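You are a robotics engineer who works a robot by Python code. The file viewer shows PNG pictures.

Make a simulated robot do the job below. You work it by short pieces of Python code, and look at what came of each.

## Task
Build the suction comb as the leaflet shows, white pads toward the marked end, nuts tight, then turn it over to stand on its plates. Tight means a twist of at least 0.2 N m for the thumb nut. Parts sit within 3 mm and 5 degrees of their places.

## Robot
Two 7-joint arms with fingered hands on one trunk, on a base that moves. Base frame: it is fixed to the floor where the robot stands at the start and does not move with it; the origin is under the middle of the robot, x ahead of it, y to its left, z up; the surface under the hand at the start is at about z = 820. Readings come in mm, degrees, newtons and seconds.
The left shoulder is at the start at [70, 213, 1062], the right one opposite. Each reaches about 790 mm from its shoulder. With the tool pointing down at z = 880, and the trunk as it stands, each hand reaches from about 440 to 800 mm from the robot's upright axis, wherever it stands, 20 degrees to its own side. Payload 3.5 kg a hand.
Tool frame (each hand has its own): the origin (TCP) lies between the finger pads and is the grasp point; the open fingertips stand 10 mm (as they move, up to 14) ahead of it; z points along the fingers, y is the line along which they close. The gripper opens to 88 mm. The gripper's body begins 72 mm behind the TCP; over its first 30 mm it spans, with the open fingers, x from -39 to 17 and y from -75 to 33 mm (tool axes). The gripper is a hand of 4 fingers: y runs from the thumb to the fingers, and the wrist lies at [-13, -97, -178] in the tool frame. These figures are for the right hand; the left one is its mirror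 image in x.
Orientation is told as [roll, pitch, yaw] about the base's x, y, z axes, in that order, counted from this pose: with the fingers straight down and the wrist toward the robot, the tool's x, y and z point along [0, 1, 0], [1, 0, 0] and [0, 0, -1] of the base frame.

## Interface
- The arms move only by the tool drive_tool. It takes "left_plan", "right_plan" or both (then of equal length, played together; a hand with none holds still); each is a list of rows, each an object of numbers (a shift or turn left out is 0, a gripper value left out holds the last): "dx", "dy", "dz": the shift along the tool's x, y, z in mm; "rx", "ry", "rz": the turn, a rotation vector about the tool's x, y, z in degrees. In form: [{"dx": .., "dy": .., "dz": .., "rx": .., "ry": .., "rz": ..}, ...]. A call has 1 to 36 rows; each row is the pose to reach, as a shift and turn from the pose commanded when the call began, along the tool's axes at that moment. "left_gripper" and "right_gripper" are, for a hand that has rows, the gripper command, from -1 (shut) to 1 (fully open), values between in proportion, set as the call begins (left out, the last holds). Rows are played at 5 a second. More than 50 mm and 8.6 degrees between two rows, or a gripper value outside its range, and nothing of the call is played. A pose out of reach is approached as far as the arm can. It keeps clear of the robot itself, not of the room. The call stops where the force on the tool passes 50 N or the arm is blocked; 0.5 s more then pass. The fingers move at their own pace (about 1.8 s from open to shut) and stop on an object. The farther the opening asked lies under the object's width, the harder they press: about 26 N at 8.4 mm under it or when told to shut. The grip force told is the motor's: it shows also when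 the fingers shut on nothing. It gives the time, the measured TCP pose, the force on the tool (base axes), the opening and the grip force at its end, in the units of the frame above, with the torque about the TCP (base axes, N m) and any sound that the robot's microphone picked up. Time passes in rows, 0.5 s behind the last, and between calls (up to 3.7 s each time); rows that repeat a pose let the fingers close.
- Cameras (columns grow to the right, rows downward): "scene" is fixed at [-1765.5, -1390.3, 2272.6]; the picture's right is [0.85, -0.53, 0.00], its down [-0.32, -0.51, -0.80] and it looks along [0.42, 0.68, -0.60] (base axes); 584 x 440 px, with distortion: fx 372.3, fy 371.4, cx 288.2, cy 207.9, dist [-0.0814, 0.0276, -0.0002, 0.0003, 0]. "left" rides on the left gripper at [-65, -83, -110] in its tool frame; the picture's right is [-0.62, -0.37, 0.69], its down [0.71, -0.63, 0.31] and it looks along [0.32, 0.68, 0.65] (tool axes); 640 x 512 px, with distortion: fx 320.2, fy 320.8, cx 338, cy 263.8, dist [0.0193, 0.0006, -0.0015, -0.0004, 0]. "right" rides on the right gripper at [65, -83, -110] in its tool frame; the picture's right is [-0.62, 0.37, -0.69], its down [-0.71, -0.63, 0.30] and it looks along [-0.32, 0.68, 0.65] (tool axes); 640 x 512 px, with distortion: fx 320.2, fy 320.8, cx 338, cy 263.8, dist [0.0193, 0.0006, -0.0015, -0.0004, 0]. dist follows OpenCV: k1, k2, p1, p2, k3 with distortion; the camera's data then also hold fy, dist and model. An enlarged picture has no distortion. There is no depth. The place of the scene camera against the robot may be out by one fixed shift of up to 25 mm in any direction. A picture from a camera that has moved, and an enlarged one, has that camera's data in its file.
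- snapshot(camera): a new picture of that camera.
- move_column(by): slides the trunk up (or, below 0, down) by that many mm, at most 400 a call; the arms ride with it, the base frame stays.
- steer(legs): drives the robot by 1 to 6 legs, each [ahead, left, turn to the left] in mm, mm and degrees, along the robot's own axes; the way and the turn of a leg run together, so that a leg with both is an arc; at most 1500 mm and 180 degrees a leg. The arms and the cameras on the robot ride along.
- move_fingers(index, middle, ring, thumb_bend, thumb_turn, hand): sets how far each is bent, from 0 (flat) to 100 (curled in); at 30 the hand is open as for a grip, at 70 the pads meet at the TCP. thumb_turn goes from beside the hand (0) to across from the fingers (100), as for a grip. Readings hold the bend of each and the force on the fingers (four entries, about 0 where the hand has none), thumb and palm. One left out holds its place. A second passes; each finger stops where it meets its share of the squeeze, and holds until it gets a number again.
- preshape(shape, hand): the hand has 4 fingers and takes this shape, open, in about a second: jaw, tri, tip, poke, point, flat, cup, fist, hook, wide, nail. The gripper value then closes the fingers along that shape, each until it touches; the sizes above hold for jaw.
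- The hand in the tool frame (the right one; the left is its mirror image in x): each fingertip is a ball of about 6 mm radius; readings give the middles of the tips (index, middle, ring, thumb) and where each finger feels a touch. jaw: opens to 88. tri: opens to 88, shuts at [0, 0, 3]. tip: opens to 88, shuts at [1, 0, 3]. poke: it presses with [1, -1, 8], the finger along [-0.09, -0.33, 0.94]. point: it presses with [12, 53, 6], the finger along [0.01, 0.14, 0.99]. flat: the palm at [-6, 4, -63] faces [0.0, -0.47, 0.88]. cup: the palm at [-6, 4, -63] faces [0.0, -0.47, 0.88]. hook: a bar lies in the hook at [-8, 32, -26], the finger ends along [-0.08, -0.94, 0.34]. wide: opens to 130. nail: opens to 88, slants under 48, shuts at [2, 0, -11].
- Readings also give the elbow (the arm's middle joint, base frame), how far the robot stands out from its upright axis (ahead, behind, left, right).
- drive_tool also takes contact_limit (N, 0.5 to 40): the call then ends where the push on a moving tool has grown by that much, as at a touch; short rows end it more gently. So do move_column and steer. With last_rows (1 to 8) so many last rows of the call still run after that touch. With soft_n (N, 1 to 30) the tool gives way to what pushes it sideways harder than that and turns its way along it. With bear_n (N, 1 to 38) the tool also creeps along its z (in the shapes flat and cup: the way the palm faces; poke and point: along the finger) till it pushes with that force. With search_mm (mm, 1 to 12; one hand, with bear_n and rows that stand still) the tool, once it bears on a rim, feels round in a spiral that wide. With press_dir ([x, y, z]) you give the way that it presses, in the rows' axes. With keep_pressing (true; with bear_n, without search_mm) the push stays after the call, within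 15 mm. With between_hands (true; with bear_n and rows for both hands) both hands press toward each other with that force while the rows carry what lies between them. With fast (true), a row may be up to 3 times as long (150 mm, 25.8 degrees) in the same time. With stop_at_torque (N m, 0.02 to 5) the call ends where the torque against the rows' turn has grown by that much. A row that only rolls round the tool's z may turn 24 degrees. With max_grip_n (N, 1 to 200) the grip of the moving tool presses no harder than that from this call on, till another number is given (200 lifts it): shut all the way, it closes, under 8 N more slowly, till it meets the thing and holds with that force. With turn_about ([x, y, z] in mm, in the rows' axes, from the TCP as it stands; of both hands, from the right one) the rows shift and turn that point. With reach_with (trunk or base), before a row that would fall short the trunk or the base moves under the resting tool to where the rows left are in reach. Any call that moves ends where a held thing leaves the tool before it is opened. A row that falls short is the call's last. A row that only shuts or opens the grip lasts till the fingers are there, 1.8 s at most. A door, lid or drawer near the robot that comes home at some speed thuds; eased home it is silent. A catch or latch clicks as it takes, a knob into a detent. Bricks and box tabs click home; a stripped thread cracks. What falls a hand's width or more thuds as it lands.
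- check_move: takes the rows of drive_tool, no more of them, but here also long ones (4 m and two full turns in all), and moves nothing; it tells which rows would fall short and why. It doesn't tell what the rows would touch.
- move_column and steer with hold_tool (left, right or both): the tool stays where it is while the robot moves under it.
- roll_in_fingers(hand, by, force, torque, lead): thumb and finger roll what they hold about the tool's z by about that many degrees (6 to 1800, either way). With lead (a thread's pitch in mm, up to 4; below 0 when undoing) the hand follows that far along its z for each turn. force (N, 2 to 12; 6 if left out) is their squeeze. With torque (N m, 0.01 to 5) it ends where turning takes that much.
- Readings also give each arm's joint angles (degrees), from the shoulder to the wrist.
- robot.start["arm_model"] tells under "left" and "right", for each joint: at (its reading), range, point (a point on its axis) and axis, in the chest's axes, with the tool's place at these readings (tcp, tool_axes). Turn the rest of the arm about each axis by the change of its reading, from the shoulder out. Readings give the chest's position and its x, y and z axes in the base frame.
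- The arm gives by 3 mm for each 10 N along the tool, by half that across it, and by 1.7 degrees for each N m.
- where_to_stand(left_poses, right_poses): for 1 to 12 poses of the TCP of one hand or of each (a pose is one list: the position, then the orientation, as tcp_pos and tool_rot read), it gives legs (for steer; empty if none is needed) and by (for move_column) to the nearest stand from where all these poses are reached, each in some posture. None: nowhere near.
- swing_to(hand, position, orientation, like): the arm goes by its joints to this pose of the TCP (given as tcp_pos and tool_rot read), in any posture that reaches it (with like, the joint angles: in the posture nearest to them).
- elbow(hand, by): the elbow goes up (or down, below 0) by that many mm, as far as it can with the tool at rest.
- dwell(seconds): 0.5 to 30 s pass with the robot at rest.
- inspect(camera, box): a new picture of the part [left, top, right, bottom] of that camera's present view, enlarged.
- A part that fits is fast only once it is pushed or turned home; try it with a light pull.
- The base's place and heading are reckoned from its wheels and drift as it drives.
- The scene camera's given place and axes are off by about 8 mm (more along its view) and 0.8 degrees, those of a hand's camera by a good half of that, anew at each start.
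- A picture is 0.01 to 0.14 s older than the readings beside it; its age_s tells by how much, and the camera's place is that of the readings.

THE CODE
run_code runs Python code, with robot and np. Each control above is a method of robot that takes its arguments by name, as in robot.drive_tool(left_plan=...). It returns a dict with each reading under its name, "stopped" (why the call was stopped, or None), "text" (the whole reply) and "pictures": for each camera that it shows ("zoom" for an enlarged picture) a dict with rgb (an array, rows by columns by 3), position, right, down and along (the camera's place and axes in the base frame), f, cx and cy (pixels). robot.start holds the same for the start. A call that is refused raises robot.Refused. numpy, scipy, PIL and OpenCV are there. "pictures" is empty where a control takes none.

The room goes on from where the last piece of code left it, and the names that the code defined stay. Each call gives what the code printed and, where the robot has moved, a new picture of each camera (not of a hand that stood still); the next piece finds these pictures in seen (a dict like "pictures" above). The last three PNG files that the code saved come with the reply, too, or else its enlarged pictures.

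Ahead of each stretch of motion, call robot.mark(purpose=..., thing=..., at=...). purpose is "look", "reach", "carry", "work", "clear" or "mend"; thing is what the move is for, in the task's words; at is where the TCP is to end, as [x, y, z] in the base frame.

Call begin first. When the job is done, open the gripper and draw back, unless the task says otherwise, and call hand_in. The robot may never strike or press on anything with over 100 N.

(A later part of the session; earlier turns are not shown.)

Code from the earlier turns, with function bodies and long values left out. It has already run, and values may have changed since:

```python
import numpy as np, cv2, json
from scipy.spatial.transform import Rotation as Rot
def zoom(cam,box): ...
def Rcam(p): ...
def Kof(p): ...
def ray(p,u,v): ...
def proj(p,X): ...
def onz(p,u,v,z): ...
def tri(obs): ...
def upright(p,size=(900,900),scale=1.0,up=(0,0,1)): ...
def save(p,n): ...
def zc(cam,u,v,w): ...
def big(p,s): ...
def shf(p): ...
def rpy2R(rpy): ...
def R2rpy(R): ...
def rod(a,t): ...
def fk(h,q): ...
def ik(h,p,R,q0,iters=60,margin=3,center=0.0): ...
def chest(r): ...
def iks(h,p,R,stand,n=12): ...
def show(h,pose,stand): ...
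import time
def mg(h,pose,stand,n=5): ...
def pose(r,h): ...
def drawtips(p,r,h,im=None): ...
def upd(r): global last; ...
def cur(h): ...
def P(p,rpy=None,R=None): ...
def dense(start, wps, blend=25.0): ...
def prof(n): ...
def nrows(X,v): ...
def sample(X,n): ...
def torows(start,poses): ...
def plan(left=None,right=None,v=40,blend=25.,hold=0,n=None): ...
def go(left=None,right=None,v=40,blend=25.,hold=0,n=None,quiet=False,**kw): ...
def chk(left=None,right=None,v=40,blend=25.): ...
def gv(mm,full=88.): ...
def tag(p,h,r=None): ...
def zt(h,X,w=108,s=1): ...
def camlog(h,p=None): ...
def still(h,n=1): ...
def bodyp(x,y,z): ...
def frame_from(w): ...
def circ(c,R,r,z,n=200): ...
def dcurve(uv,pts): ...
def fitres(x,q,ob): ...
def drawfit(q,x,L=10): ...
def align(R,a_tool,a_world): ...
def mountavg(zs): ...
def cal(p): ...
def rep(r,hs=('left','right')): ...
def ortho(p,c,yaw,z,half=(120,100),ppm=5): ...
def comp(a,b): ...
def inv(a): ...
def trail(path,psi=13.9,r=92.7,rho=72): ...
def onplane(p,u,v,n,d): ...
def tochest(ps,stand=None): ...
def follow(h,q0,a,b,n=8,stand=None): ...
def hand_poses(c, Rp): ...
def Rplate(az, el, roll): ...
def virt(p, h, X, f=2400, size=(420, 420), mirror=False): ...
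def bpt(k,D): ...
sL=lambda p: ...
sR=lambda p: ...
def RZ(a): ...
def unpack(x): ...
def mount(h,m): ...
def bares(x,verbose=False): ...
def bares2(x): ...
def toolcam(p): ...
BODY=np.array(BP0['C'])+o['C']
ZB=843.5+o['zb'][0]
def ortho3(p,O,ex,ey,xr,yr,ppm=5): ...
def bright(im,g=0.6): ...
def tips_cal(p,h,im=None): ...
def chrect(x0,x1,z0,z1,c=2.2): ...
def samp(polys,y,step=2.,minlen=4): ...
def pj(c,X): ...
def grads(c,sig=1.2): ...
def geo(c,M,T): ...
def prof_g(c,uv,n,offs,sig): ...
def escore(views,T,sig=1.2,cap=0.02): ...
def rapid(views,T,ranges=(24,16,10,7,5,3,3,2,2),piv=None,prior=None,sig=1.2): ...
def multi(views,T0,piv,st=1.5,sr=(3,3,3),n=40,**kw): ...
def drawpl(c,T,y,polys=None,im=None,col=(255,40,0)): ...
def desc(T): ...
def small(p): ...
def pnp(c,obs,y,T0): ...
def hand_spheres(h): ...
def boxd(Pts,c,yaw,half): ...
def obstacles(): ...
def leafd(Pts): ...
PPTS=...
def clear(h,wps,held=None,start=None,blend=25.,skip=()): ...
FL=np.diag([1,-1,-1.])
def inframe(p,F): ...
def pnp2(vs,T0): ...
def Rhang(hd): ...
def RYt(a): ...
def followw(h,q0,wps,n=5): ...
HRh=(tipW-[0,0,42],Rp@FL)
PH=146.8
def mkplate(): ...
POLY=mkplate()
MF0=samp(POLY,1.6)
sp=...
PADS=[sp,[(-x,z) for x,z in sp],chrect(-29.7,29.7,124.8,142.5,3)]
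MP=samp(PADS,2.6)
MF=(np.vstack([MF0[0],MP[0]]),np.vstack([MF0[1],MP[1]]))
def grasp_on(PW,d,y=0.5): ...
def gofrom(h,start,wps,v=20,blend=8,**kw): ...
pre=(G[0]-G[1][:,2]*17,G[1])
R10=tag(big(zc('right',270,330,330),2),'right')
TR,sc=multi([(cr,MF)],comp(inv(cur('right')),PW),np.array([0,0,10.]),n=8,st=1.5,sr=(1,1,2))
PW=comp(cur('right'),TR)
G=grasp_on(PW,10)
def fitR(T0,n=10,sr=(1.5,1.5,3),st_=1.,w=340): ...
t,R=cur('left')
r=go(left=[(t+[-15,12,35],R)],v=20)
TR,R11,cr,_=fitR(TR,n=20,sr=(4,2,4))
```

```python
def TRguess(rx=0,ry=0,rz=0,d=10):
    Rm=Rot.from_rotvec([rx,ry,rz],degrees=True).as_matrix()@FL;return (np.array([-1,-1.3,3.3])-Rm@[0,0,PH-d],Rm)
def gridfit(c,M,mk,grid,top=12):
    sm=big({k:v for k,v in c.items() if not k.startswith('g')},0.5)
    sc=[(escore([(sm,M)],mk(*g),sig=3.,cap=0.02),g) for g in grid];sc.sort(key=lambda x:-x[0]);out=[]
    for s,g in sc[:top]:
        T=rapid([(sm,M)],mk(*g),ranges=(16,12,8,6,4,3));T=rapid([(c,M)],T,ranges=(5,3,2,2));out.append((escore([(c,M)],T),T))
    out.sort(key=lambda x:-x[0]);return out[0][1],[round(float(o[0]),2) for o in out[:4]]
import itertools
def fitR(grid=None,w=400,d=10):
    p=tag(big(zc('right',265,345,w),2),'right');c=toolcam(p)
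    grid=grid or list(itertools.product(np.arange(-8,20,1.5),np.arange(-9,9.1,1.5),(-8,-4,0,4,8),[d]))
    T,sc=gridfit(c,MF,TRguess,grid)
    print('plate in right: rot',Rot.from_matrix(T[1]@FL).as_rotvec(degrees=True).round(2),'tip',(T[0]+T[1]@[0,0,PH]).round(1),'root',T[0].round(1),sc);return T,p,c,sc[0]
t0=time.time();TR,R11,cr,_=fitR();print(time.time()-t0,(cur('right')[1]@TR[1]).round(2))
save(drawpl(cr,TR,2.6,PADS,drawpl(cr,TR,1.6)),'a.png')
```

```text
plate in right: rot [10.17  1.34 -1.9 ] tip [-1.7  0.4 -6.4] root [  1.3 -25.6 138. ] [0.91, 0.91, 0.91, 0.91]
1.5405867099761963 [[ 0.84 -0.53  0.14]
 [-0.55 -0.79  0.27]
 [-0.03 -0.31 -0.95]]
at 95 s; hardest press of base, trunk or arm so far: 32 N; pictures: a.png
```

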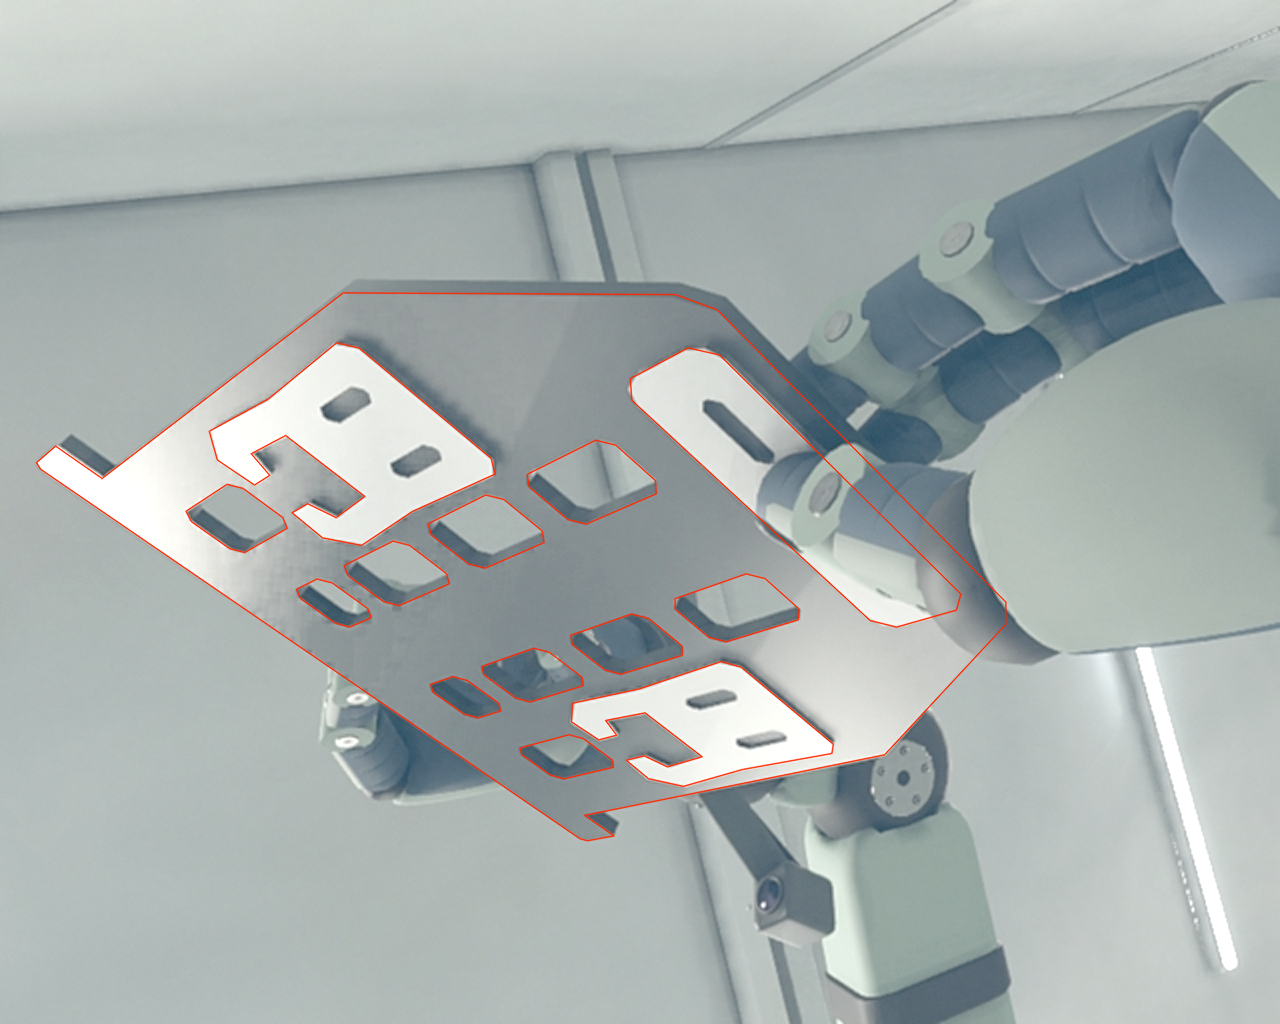

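```python
def tcp_for(Rp,tcp,TR): return (np.array(tcp,float),Rp@TR[1].T)
mid=tcp_for(Rhang(48)@RYt(90),[760,335,1250],TR);print(R2rpy(mid[1]))
t,R=cur('right');w1=tcp_for(Rhang(56)@RYt(30),[710,350,1292],TR)
wl=[P([560,470,1440],R=cur('left')[1]),P([500,480,1230],[0,0,-87])]
robot.mark(purpose='carry',thing='plate 1',at=[869,312,975])
XL=dense(cur('left'),wl,40);XR=dense(cur('right'),[w1,mid],30)
nl=nrows(XL,42);nr=nrows(XR,36);lag=4;n=max(nl,nr+lag)
pl=sample(XL,nl);pl+=[pl[-1]]*(n-nl);pr=[cur('right')]*(n-nr)+sample(XR,nr);print(n,nl,nr)
Sp,Sr=hand_spheres('left');dm=1e9
for a,b in zip(pl,pr):
    A=a[0]+Sp@a[1].T;B=b[0]+(TR[0]+PPTS@TR[1].T)@b[1].T;dm=min(dm,(np.linalg.norm(A[:,None]-B[None],axis=2)-Sr[:,None]).min())
print('left hand to plate',dm)
pp=dict(left_plan=torows(cur('left'),pl),right_plan=torows(cur('right'),pr))
s=robot.check_move(**pp)['text'];print(s[:200])
if 'every row is in reach' in s and dm>15:
    r=upd(robot.drive_tool(**pp));rep(r);print(r['right_fingertips'],r['right_finger forces'])
    TR,R11,cr,_=fitR(list(itertools.product(np.arange(-4,18,1.5),np.arange(-24,9.1,1.5),(-8,-4,0,4,8),[10])));save(drawpl(cr,TR,2.6,PADS,drawpl(cr,TR,1.6)),'a.png')
```

```text
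[88.5   1.77 37.8 ]
22 12 18
left hand to plate 38.65667465150253
every row is in reach
left fingertips at the last pose, as now bent (base frame): [[500.0, 462.0, 1227.0], [506.0, 483.0, 1271.0], [519.0, 486.0, 1278.0], [498.0, 497.0, 1229.0]]
right fingertips at t
t 100.0 stopped: None 
  left [497.9, 478.8, 1234.6] [-0.2, -0.1, -86.7] F [-1.0, 0.0, -0.2] T [0.01, -0.03, -0.01] op 23.3 gf 0.0 q [159, 11, -7, 101, -65, -65, -66]
  right [759.4, 335.9, 1250.5] [88.5, 1.8, 37.7] F [1.2, 0.0, -1.1] T [-0.04, -0.06, -0.03] op 0.1 gf 12.2 q [98, 59, 76, 100, -6, -23, 2]
  >> ['hardest press of base, trunk or arm so far: 32 N']
[[7.5, 4.2, 2.6], [-7.1, 5.1, 3.1], [-20.9, -3.3, -55.2], [-0.1, -6.0, 1.5]] [6.1, 4.9, 0.0, 0.1, 11.1, 0.0]
plate in right: rot [ 2.59 -9.11  0.41] tip [-0.2 -0.9 -6.4] root [-23.4  -7.5 138.4] [0.87, 0.87, 0.87, 0.87]
at 100 s; hardest press of base, trunk or arm so far: 32 N; pictures: scene, right, left, a.png
```

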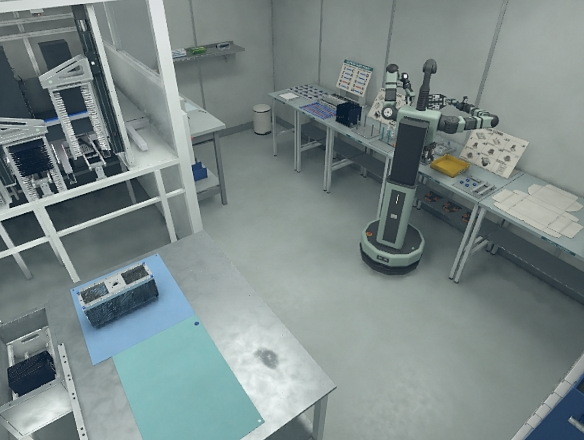

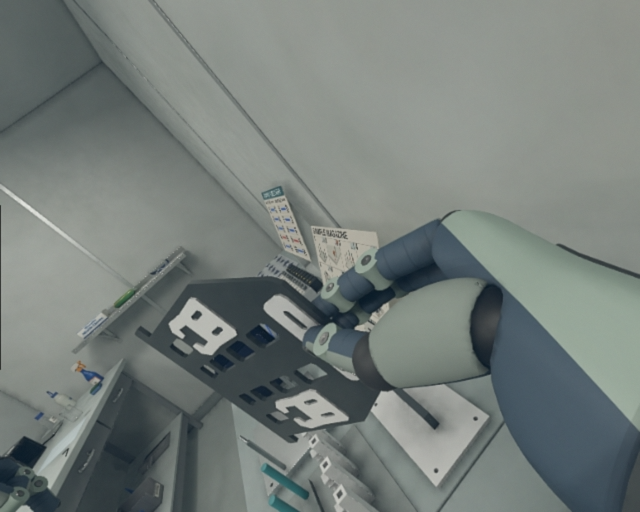

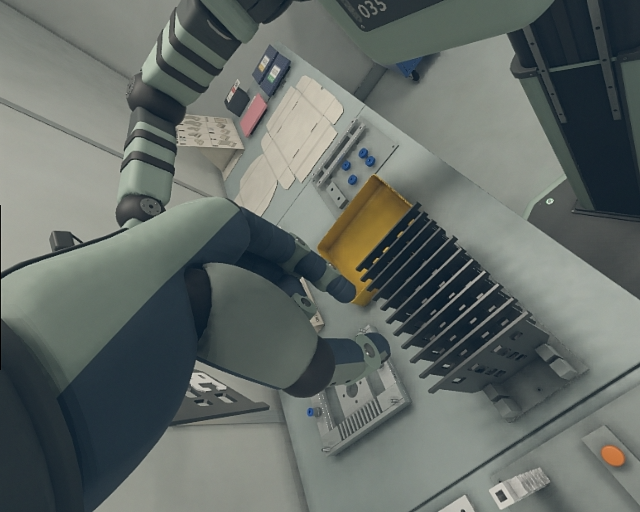

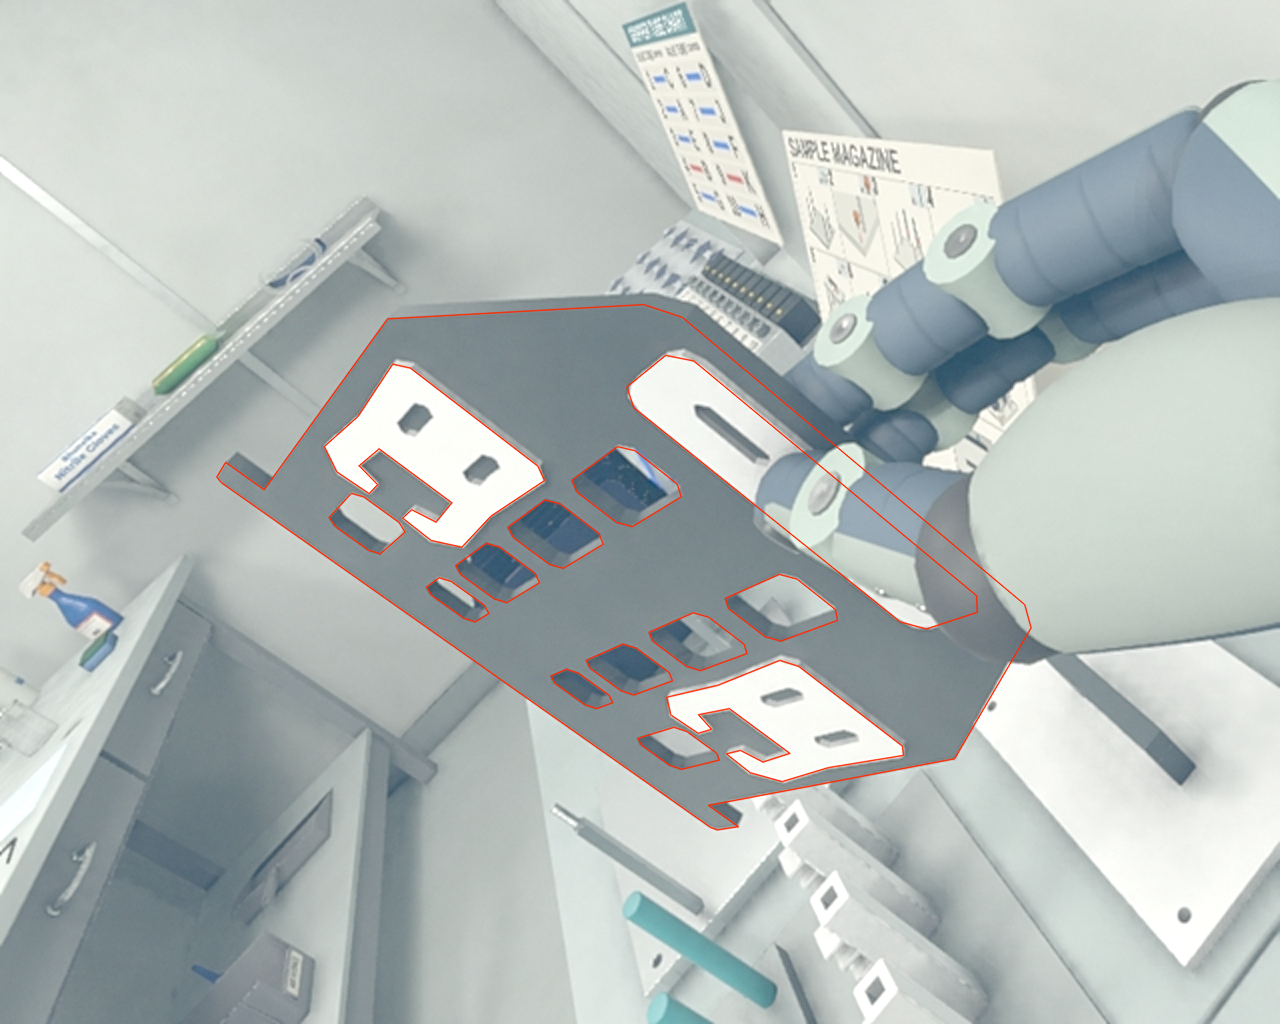

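```python
SP=9.495;SW=5.63
def slotx(k): return 52.22-SP*(k-1)   # k=1 farthest
def seg(a,b,step=2.):
    a=np.array(a,float);b=np.array(b,float);L=np.linalg.norm(b-a);n=max(1,int(L/step));s=(np.arange(n)+.5)/n;return a+(b-a)*s[:,None],np.tile((b-a)/L,(n,1))
BS=[]
for s in(1,-1):
    for k in range(1,13):
        for e in(1,-1): BS.append(((slotx(k)+e*SW/2,s*45.7,0),(slotx(k)+e*SW/2,s*71,0)))
    for e in(1,-1):
        BS+=[((e*56,s*44.66,0),(e*103,s*44.66,0))]
for e in(1,-1): BS+=[((e*78.97,-44,0),(e*78.97,44,0)),((e*104.3,-71,0),(e*104.3,71,0))]
BM=[seg(*b) for b in BS]
for cx,cy,r_,z in[(24.94,0,3,-11.6),(-24.94,0,3,-11.6),(0,24.94,3,-11.6),(0,-24.94,3,-11.6),(0,0,15.4,-11.6),(91.92,0,8,25.07),(-91.92,0,8,25.07),(-91.92,0,3,25.07)]:
    a=np.linspace(0,2*np.pi,int(r_*4),endpoint=False);BM.append((np.c_[cx+r_*np.cos(a),cy+r_*np.sin(a),a*0+z],np.c_[-np.sin(a),np.cos(a),a*0]))
BM=(np.vstack([b[0] for b in BM]),np.vstack([b[1] for b in BM]))
from matplotlib.path import Path as MPath
```

```text
Traceback (most recent call last):
  File "code79", line 17, in <module>
    from matplotlib.path import Path as MPath
ModuleNotFoundError: No module named 'matplotlib'
at 100 s; hardest press of base, trunk or arm so far: 32 N; pictures: none, as the robot has not moved
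```

```python
def inplate(x,z,m=1.5):
    x=np.abs(x);return (z>-m)&(z<PH+m)&((x<61.5+m)|((x<70.9+m)&(z<11.2+m)))&(x<61.5+m-(z-99.7)*0.567)|((z>-m)&(z<11.2+m)&(x<70.9+m))
def hidden(cpos,X,T,m=2.5):
    o=T[1].T@(cpos-T[0]);Q=(X-T[0])@T[1];out=np.zeros(len(X),bool)
    for y in(-1.6,2.6):
        s=(y-o[1])/(Q[:,1]-o[1]+1e-9);I=o+(Q-o)*s[:,None];out|=(s>0)&(s<1)&inplate(I[:,0],I[:,2],m)
    return out
SD=11.4
RpS=np.array([[0,1.,0],[-1,0,0],[0,0,1]]).T   # plate axes in body frame: X=+y, N=-x, Z=up
def seatT(k): return (np.array([slotx(k),0,-SD]),RpS)
def bodyW(): return (np.array([BODY[0],BODY[1],ZB]),RZ(BODY[2]))
HS=np.array([(0,-8,2),(0,-16,-10),(0,-24,-22),(0,-32,-36),(-2,-40,-52),(-4,-48,-68),(7,6,2),(7,12,-14),(7,20,-32)],float);HSr=np.array([9,10,11,13,20,24,8,9,10.])
def hid_hand(cpos,X,tp):
    S=tp[0]+HS@tp[1].T;d=X-cpos;d/=np.linalg.norm(d,axis=1)[:,None];v=S-cpos;al=d@v.T;return ((v**2).sum(1)[None]-al**2<HSr**2).any(1)
def fitbody(p,plateW=None,seated=(),ranges=(10,7,5,3,3,2,2),B=None):
    c=cal(p);c={k:v for k,v in c.items() if not k.startswith('g')};B=B or bodyW();X=B[0]+BM[0]@B[1].T;hid=hid_hand(c['position'],X,(p['tp'],p['tR']))
    for T in ([plateW] if plateW is not None else [])+[comp(B,seatT(k)) for k in seated]: hid|=hidden(c['position'],X,T)
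    uv=pj(c,X)[0];hid|=(uv<8).any(1)|(uv[:,0]>c['rgb'].shape[1]-8)|(uv[:,1]>c['rgb'].shape[0]-8)
    M=(BM[0][~hid],BM[1][~hid]);best=[]
    for dx,dy in[(0,0),(1.5,0),(-1.5,0),(0,1.5),(0,-1.5),(3,0),(-3,0),(0,3),(0,-3)]:
        T=rapid([(c,M)],(B[0]+[dx,dy,0],B[1]),ranges=ranges,piv=np.zeros(3),prior=[.05,.05,20,1e7,1e7,200]);best.append((escore([(c,M)],T),T))
    best.sort(key=lambda x:-x[0]);s,T=best[0];return T,s,M,c
def drawbody(c,T,M,im):
    for u in pj(c,T[0]+M[0]@T[1].T)[0]: cv2.circle(im,(int(u[0]*8),int(u[1]*8)),8,(0,255,0),-1,cv2.LINE_AA,3)
    return im
def RXt(a): return rod(np.array([1.,0,0]),np.radians(a))
def plate_at(B,k,h,tilt=0,dx=0):
    # root edge h mm above the rail top; tilt>0 leans the tip toward the pad side
    return comp(B,(np.array([slotx(k)+dx,0,h]),RpS@RXt(-tilt)))
print(plate_at(bodyW(),1,0,10)[1][:,2])
G=comp(plate_at(bodyW(),1,20,5),inv(TRguess(3,-1,0)));print(G[0],R2rpy(G[1]))
NB=0;print(clear('right',[(G[0]+[-15,0,70],G[1]),G],TRguess(3,-4,0),blend=40))
r=go(right=[(G[0]+[-15,0,70],G[1]),G],v=36,blend=40,hold=2);print(r['right_finger forces'])
TR,R12,cr,_=fitR();PW=comp(cur('right'),TR)
RBz=tag(big(zc('right',190,370,300),2),'right');BT,s,M,c=fitbody(RBz,PW);print('body',desc(BT),s,len(M[0]))
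rel=comp(inv(BT),PW);print('plate in body',rel[0],Rot.from_matrix(rel[1]@RpS.T).as_rotvec(degrees=True))
save(drawbody(c,BT,M,drawpl(c,PW,1.6)),'a.png')
```

```text
[-0.17  0.    0.98]
[ 857.63  312.75 1003.52] [ 1.   -8.   -1.08]
{('held', 'body'): (-12, 1.0, 1), ('held', 'table'): (38, 1.0, 1)}
t 105.2 stopped: None 
  right [857.8, 310.6, 1004.4] [0.9, -8.0, -1.1] F [-0.8, -1.1, -0.4] T [0.01, -0.01, -0.02] op 0.0 gf 11.7 q [108, 11, 50, 80, 62, 21, 8]
  >> ['hardest press of base, trunk or arm so far: 32 N']
[5.3, 5.3, 0.1, 0.0, 10.6, 0.0]
plate in right: rot [ 5.06 -2.94 -0.89] tip [-0.7 -0.5 -5.5] root [ -8.3 -13.4 140.5] [0.83, 0.83, 0.83, 0.83]
body pos [816.9 312.1 844.6] rot [-0.02  0.03 -1.11] 0.9732802504186792 353
plate in body [47.23 -6.87 18.77] [-2.08 -2.98  0.8 ]
at 105 s; hardest press of base, trunk or arm so far: 32 N; pictures: scene, right, a.png
```

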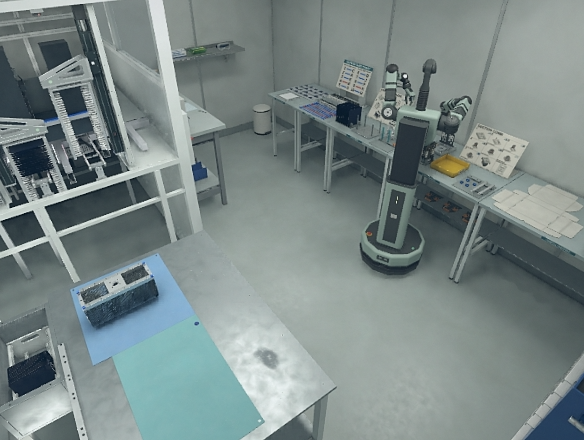

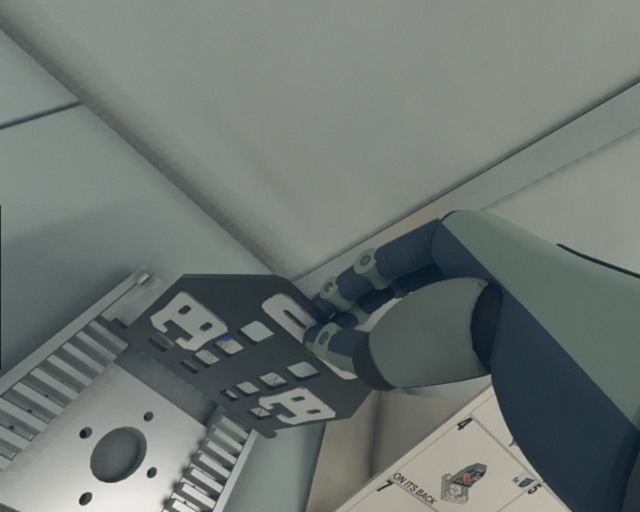

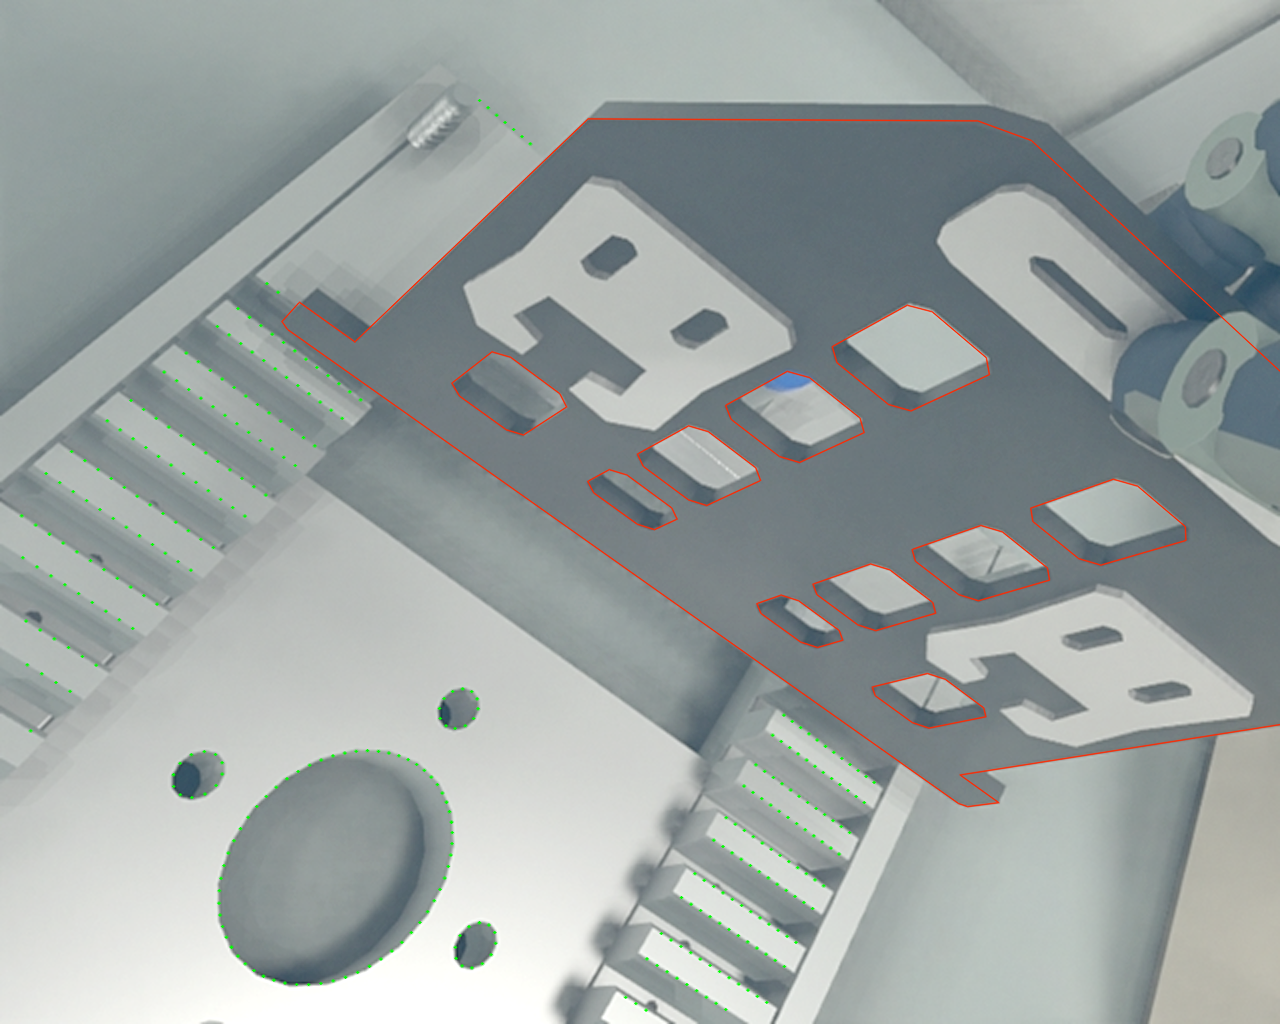

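```python
def measure(seated=(),d=9,show=True,grid=None,Bguess=None):
    global TR,PW,BT,rel,BODY,ZB
    TR,_,_,s1=fitR(grid,d=d);PW=comp(cur('right'),TR)
    p=tag(big(zc('right',190,370,300),2),'right');BT,s2,M,c=fitbody(p,PW,seated)
    rel=comp(inv(BT),PW);print(' body',BT[0].round(1),round(np.degrees(np.arctan2(BT[1][1,0],BT[1][0,0])),2),round(s2,2),'| root in body',rel[0].round(2),'rot',Rot.from_matrix(rel[1]@RpS.T).as_rotvec(degrees=True).round(2))
    if show: save(drawbody(c,BT,M,drawpl(c,PW,1.6)),'a.png')
    return s1,s2
def aim(k,h,tilt,dx=0): return comp(plate_at(BT,k,h,tilt,dx),inv(TR))
BODY=np.array([816.9,312.1,-1.11]);ZB=844.3
r=go(right=[aim(1,4,5)],v=12,hold=2);measure(show=False);print(slotx(1))
```

```text
t 106.3 stopped: None 
  right [857.0, 312.8, 988.1] [3.0, -10.0, -2.1] F [0.9, -0.2, 0.5] T [-0.02, 0.01, -0.01] op 0.0 gf 12.1 q [106, 11, 49, 81, 60, 26, 12]
  >> ['hardest press of base, trunk or arm so far: 32 N']
plate in right: rot [ 6.18 -2.98 -2.3 ] tip [-0.5 -0.3 -5.6] root [ -8.4 -16.  140.1] [0.81, 0.81, 0.81, 0.81]
 body [816.3 313.4 843.1] -1.12 0.93 | root in body [49.38 -1.04  4.  ] rot [-0.22 -3.9   1.47]
52.22
at 106 s; hardest press of base, trunk or arm so far: 32 N; pictures: scene, right, 219_zoom.png, 220_zoom.png
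```

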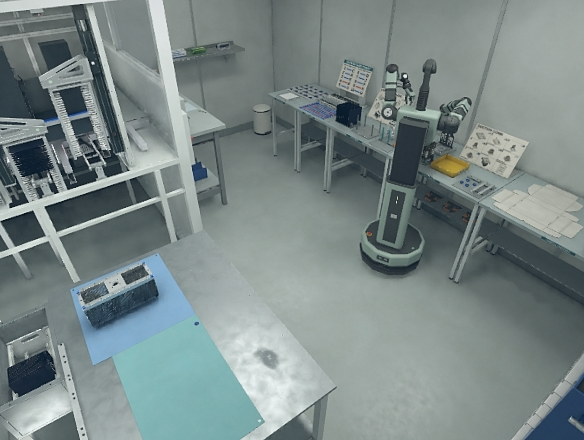

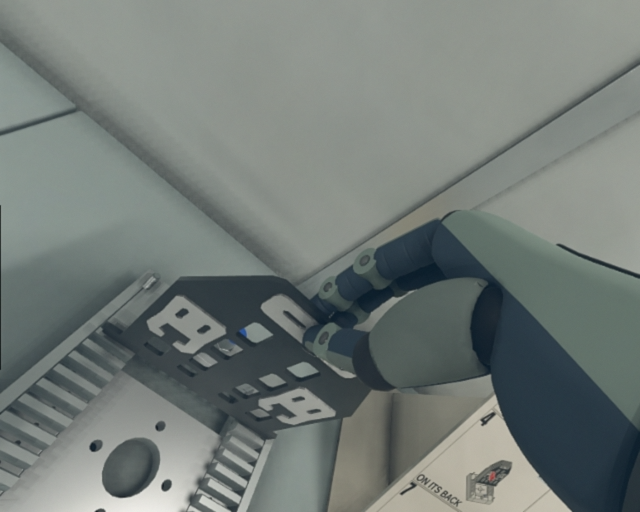

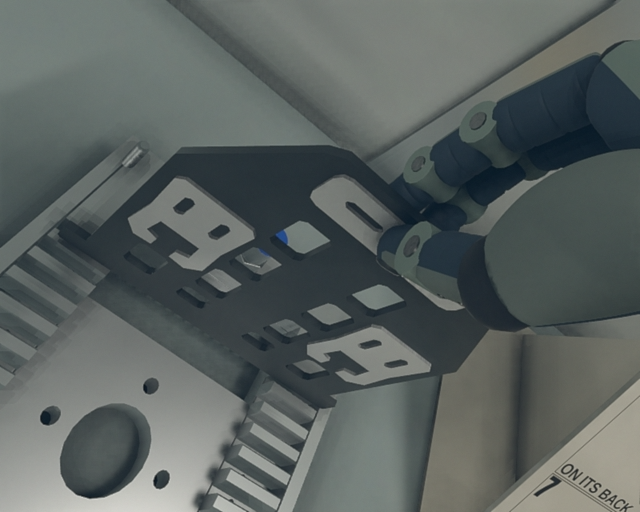

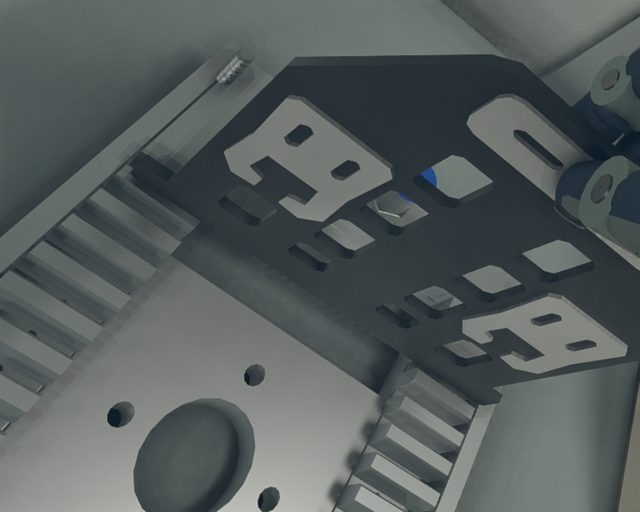

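```python
def nudge(k,h,dx=0,yaw=True,roll=True):
    # keep the hand's pitch; shift/yaw/roll so that the root sits over slot k at height h
    w=Rot.from_matrix(rel[1]@RpS.T).as_rotvec(degrees=True);X=rel[1][:,0]
    cz=np.degrees(np.arctan2(X[0],X[1])) if yaw else 0;cx=-np.degrees(np.arcsin(X[2])) if roll else 0
    dR=BT[1]@RZ(cz)@RXt(cx)@BT[1].T;t,R=cur('right');root=BT[0]+BT[1]@[slotx(k)+dx,0,h]
    return (root+dR@(t-PW[0]),dR@R)
def measure(seated=(),d=9,show=True,grid=None):
    global TR,PW,BT,rel
    TR,_,_,s1=fitR(grid,d=d);PW=comp(cur('right'),TR)
    p=tag(big(zc('right',190,370,300),2),'right');BT,s2,M,c=fitbody(p,PW,seated)
    rel=comp(inv(BT),PW);print(' body',BT[0].round(1),round(np.degrees(np.arctan2(BT[1][1,0],BT[1][0,0])),2),round(s2,2),'| root in body',rel[0].round(2),'rot',Rot.from_matrix(rel[1]@RpS.T).as_rotvec(degrees=True).round(2))
    im=drawbody(c,BT,M,drawpl(c,PW,1.6));save(im if show else im[::16,::16],'a.png')
    return s1,s2
r=go(right=[nudge(1,2.5)],v=12,hold=2);measure(show=False)
```

```text
t 106.9 stopped: None 
  right [860.0, 312.9, 989.2] [3.5, -10.2, -3.7] F [0.1, -1.7, 2.1] T [0.03, 0.04, 0.0] op 0.0 gf 12.4 q [106, 10, 49, 80, 61, 25, 13]
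  >> ['hardest press of base, trunk or arm so far: 32 N']
plate in right: rot [ 7.8  -3.06 -3.02] tip [-0.6 -0.  -5.9] root [ -8.9 -19.7 139.3] [0.82, 0.82, 0.82, 0.82]
 body [816.7 313.4 844.4] -1.08 0.94 | root in body [48.62 -0.33  3.86] rot [ 0.09 -2.47  0.66]
at 107 s; hardest press of base, trunk or arm so far: 32 N; pictures: scene, a.png
```

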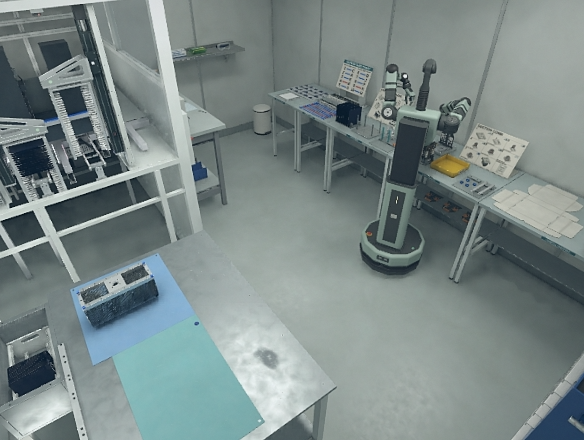

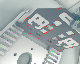

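```python
ims=[]
for sgn in(1,-1):
    X=PW[0]+PW[1]@[sgn*62,0,2];u=proj(cal(tag(robot.snapshot(camera='right')['pictures']['right'],'right')),X);p=tag(zc('right',*u,107),'right');p=big(p,2)
    cu=proj(cal(p),X).astype(int);x0=int(np.clip(cu[0]-400,0,480));y0=int(np.clip(cu[1]-400,0,224));ims.append(bright(p['rgb'][y0:y0+800,x0:x0+800],.6))
save(np.hstack(ims),'a.png')
```

```text
at 107 s; hardest press of base, trunk or arm so far: 32 N; pictures: a.png
```

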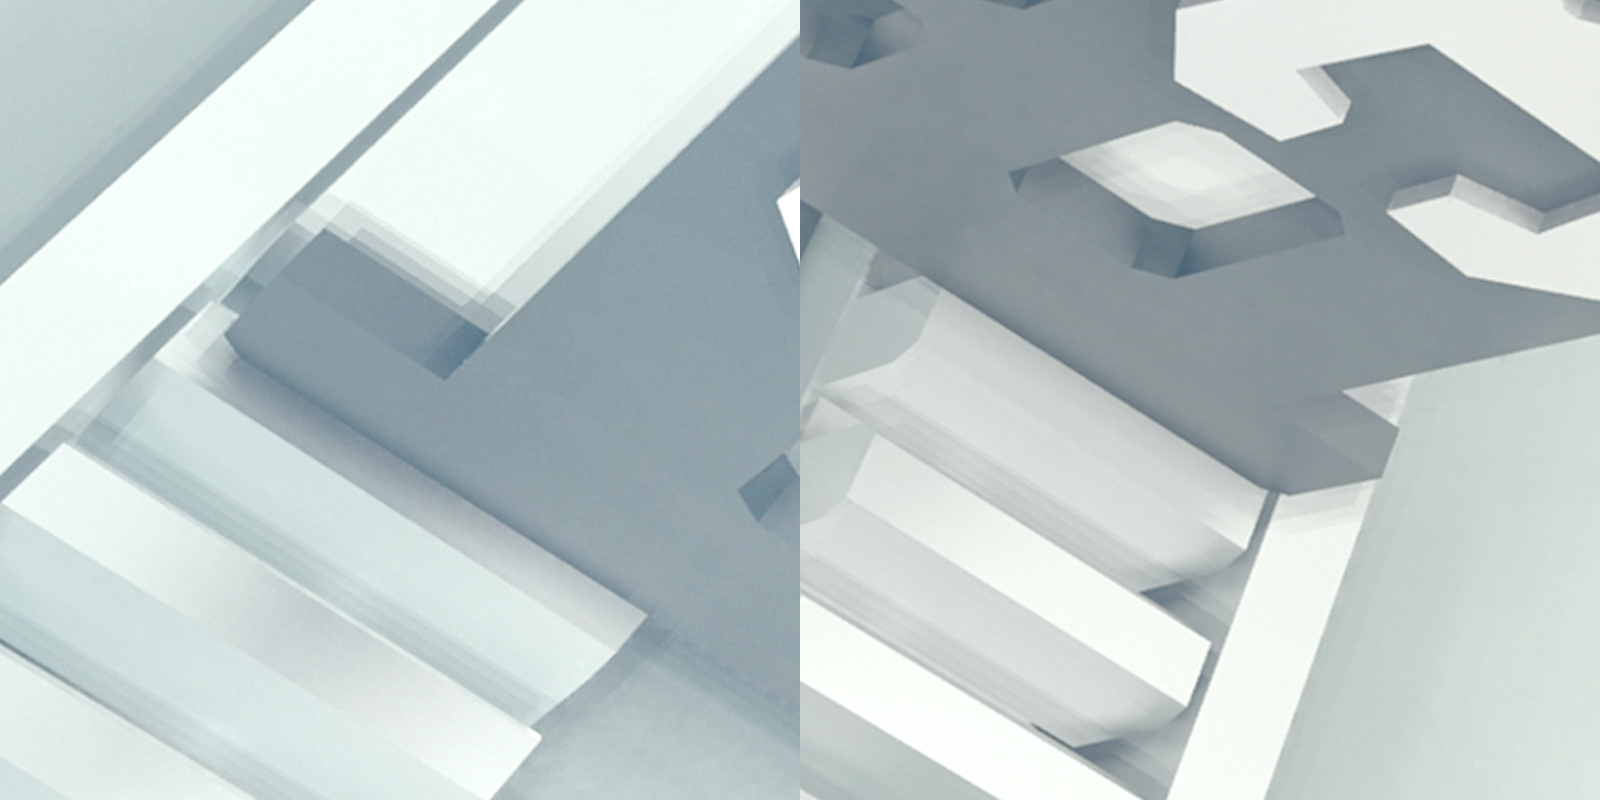

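```python
PS=1.0163
POLY=[[(x*PS,z*PS) for x,z in pl] for pl in mkplate()];PADS=[[(x*PS,z*PS) for x,z in pl] for pl in [sp,[(-x,z) for x,z in sp],chrect(-29.7,29.7,124.8,142.5,3)]]
PH=146.8*PS;MB=samp(POLY,-1.62);MF0=samp(POLY,1.62);MP=samp(PADS,2.64);MF=(np.vstack([MF0[0],MP[0]]),np.vstack([MF0[1],MP[1]]))
PPTS=np.array([(x,0,z) for x,z in[(-72,0),(72,0),(0,0),(-62.5,50),(62.5,50),(-62.5,101),(62.5,101),(-35,PH),(35,PH),(0,PH)]],float)
def inplate(x,z,m=1.5):
    x=np.abs(x);return ((z>-m)&(z<PH+m)&(x<62.5+m)&(x<62.5+m-(z-101.3)*0.567))|((z>-m)&(z<11.4+m)&(x<72+m))
def TRguess(rx=0,ry=0,rz=0,d=10):
    Rm=Rot.from_rotvec([rx,ry,rz],degrees=True).as_matrix()@FL;return (np.array([-1.5,0,3.3])-Rm@[0,0,PH-d],Rm)
measure(show=False,d=7.5)
t,R=cur('right')
r=go(right=[(t+[0,0,5.5],R)],v=12,hold=2);measure(show=False,d=7.5)
```

```text
plate in right: rot [ 7.8  -3.06 -3.03] tip [-1.7  1.3 -4.2] root [-10.1 -18.8 143.4] [0.82, 0.82, 0.82, 0.82]
 body [816.6 313.4 844.5] -1.08 0.94 | root in body [50.27 -1.38 -0.07] rot [ 0.09 -2.47  0.67]
t 107.6 stopped: None 
  right [860.1, 314.5, 992.8] [3.4, -10.3, -3.6] F [0.6, -0.3, -1.5] T [-0.02, -0.02, 0.0] op 0.0 gf 12.3 q [106, 10, 49, 80, 61, 25, 13]
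  >> ['hardest press of base, trunk or arm so far: 32 N']
plate in right: rot [ 6.69 -3.34 -2.63] tip [-1.5  1.1 -3.8] root [-10.6 -16.1 144.1] [0.83, 0.83, 0.83, 0.83]
 body [816.8 313.  844.8] -1.09 0.94 | root in body [53.21 -0.12  2.94] rot [-0.27 -3.67  0.31]
at 108 s; hardest press of base, trunk or arm so far: 32 N; pictures: scene, right, a.png
```

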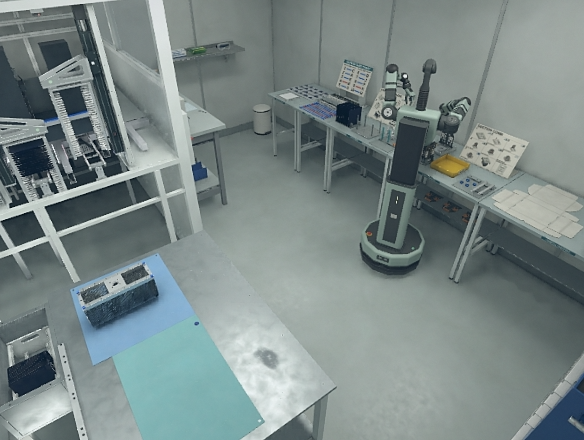

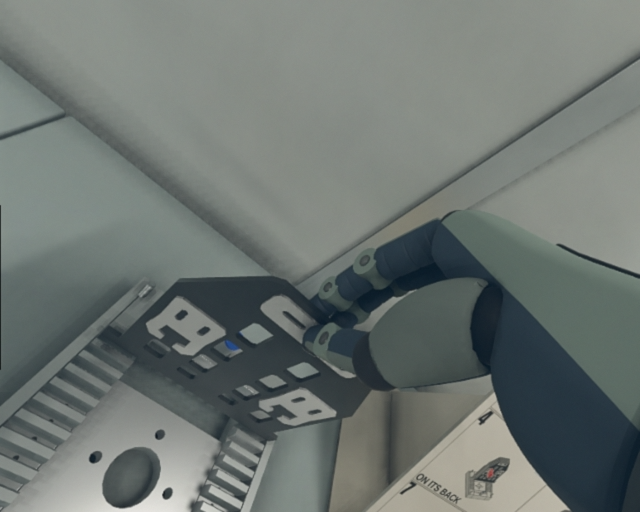

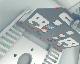

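```python
a=nudge(1,2.0);b=nudge(1,-13)
r=go(right=[a,b],v=3,blend=1.5,contact_limit=3);measure(show=False,d=7.5);print(r['right_fingertips'],r['right_finger forces'])
```

```text
t 109.4 stopped: stopped in row 6 (right hand): the force on the tool changed by as much as was asked; the commanded pose now lies on the row's line, as far along as the tool got 
  right [860.6, 313.1, 989.7] [3.5, -10.3, -4.1] F [0.2, 1.5, 0.3] T [0.01, 0.01, -0.03] op 0.0 gf 12.5 q [106, 10, 49, 80, 61, 25, 14]
  >> ['hardest press of base, trunk or arm so far: 32 N']
plate in right: rot [ 7.07 -3.8  -1.15] tip [-0.8  1.  -4. ] root [-10.9 -17.2 143.7] [0.84, 0.84, 0.84, 0.84]
 body [817.9 314.2 845.2] -1.09 0.94 | root in body [51.4  -2.83 -0.36] rot [-0.5  -3.24 -1.68]
[[8.3, 3.6, 3.3], [-6.2, 5.6, 2.8], [-20.9, -3.3, -55.2], [0.7, -5.7, 2.4]] [5.5, 5.2, 0.0, 0.1, 10.8, 0.0]
at 109 s; hardest press of base, trunk or arm so far: 32 N; pictures: scene, right, a.png
```

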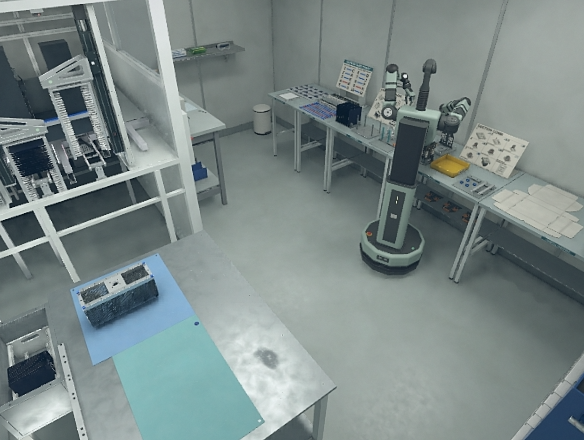

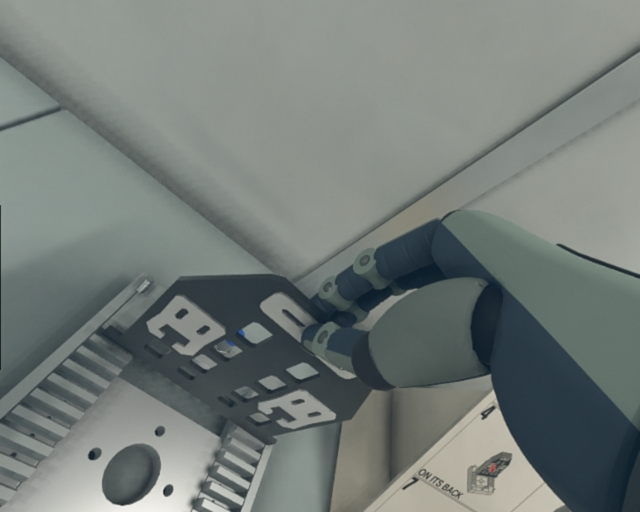

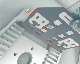

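```python
t,R=cur('right');d=BT[1]@[0.3,2.0,0]
r=upd(robot.drive_tool(right_plan=torows(cur('right'),[(t+[0,0,5],R),(t+d+[0,0,10],R),(t+d+[0,0,10],R),(t+d+[0,0,6],R),(t+d+[0,0,6],R)])));rep(r,['right'])
measure(show=False,d=7.5)
```

```text
t 110.7 stopped: None 
  right [860.7, 314.7, 994.8] [3.5, -10.3, -4.1] F [0.2, 0.5, -0.4] T [0.02, 0.0, -0.01] op 0.0 gf 12.7 q [107, 10, 49, 80, 62, 24, 13]
  >> ['hardest press of base, trunk or arm so far: 32 N']
plate in right: rot [ 6.77 -3.29 -1.25] tip [-1.   1.  -3.8] root [ -9.7 -16.5 144.1] [0.84, 0.84, 0.84, 0.84]
 body [817.9 314.4 844.4] -1.1 0.95 | root in body [52.28 -0.25  5.33] rot [-0.01 -3.56 -1.53]
at 111 s; hardest press of base, trunk or arm so far: 32 N; pictures: scene, right, a.png
```

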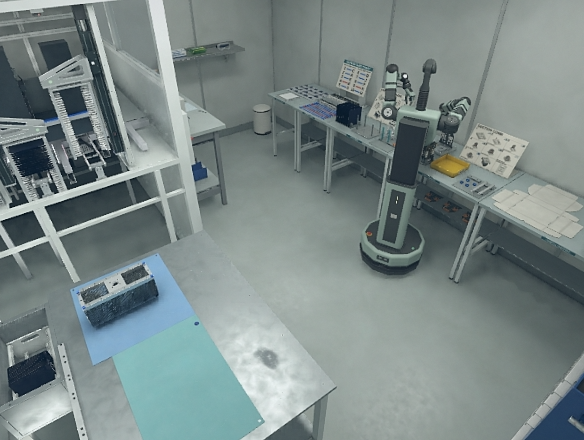

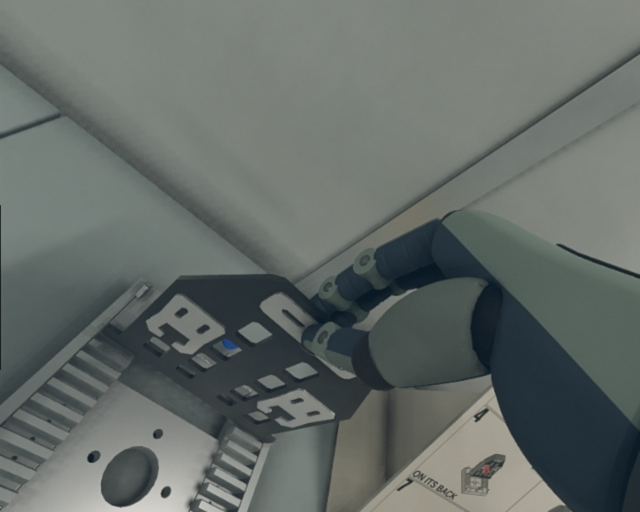

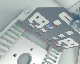

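```python
r=go(right=[nudge(1,2.2)],v=12,hold=1);measure(show=False,d=7.5)
def ends_err(k):
    e=[rel[0]+rel[1]@[s*70,0,0]-[slotx(k),s*70,0] for s in(1,-1)];return np.array(e)
print(ends_err(1))
```

```text
t 111.2 stopped: None 
  right [860.9, 314.2, 991.9] [3.3, -10.1, -2.5] F [0.7, 0.8, -0.5] T [0.04, 0.0, -0.01] op 0.0 gf 11.7 q [107, 11, 49, 80, 60, 25, 12]
  >> ['hardest press of base, trunk or arm so far: 32 N']
plate in right: rot [ 6.47 -3.48 -1.1 ] tip [-1.   0.9 -3.8] root [-10.2 -15.8 144.2] [0.83, 0.83, 0.83, 0.83]
 body [818.1 313.  844.5] -1.02 0.93 | root in body [52.45 -0.11  2.4 ] rot [-0.34 -3.65 -0.22]
[[ 0.52 -0.11  2.  ]
 [-0.05 -0.1   2.81]]
at 111 s; hardest press of base, trunk or arm so far: 32 N; pictures: scene, right, a.png
```

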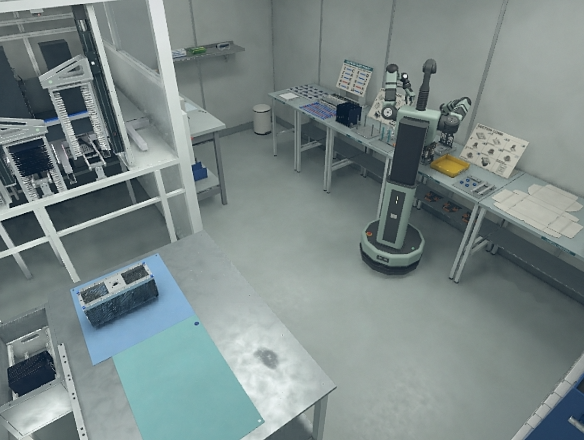

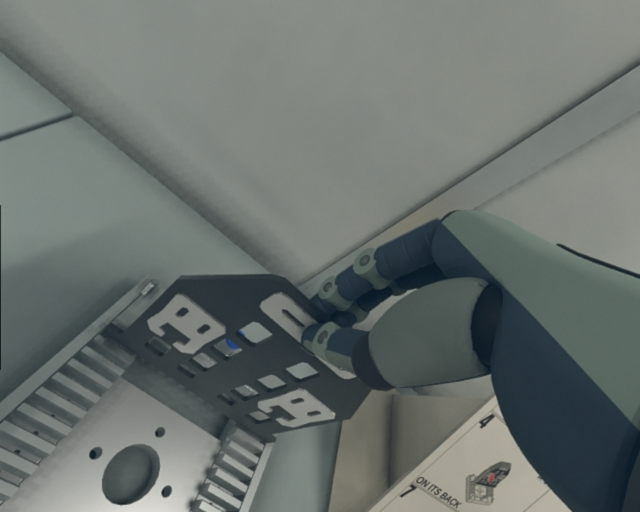

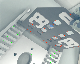

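```python
t,R=cur('right')
r=go(right=[(t+[-0.2,0,-15],R)],v=3.5,contact_limit=3);measure(show=True,d=7.5);print(ends_err(1),r['right_fingertips'],r['right_finger forces'])
```

```text
t 112.6 stopped: stopped in row 4 (right hand): the force on the tool changed by as much as was asked; the commanded pose now lies on the row's line, as far along as the tool got 
  right [860.8, 314.6, 988.3] [3.3, -10.1, -2.5] F [-0.3, -0.4, 0.6] T [0.03, 0.0, 0.02] op 0.0 gf 11.9 q [106, 10, 48, 80, 60, 25, 12]
  >> ['hardest press of base, trunk or arm so far: 32 N']
plate in right: rot [ 6.29 -3.29  1.22] tip [-0.9  0.7 -4. ] root [ -9.3 -15.8 144.1] [0.84, 0.84, 0.84, 0.84]
 body [816.6 312.9 843.7] -1.0 0.93 | root in body [53.92  1.28 -0.24] rot [ 0.06 -3.78 -2.53]
[[ 4.78  1.21 -0.07]
 [-1.39  1.35 -0.41]] [[8.3, 3.6, 3.3], [-6.4, 4.0, 3.3], [-20.9, -3.3, -55.2], [2.3, -5.8, 2.0]] [5.7, 5.5, 0.0, 0.1, 11.3, 0.0]
at 113 s; hardest press of base, trunk or arm so far: 32 N; pictures: scene, right, a.png
```

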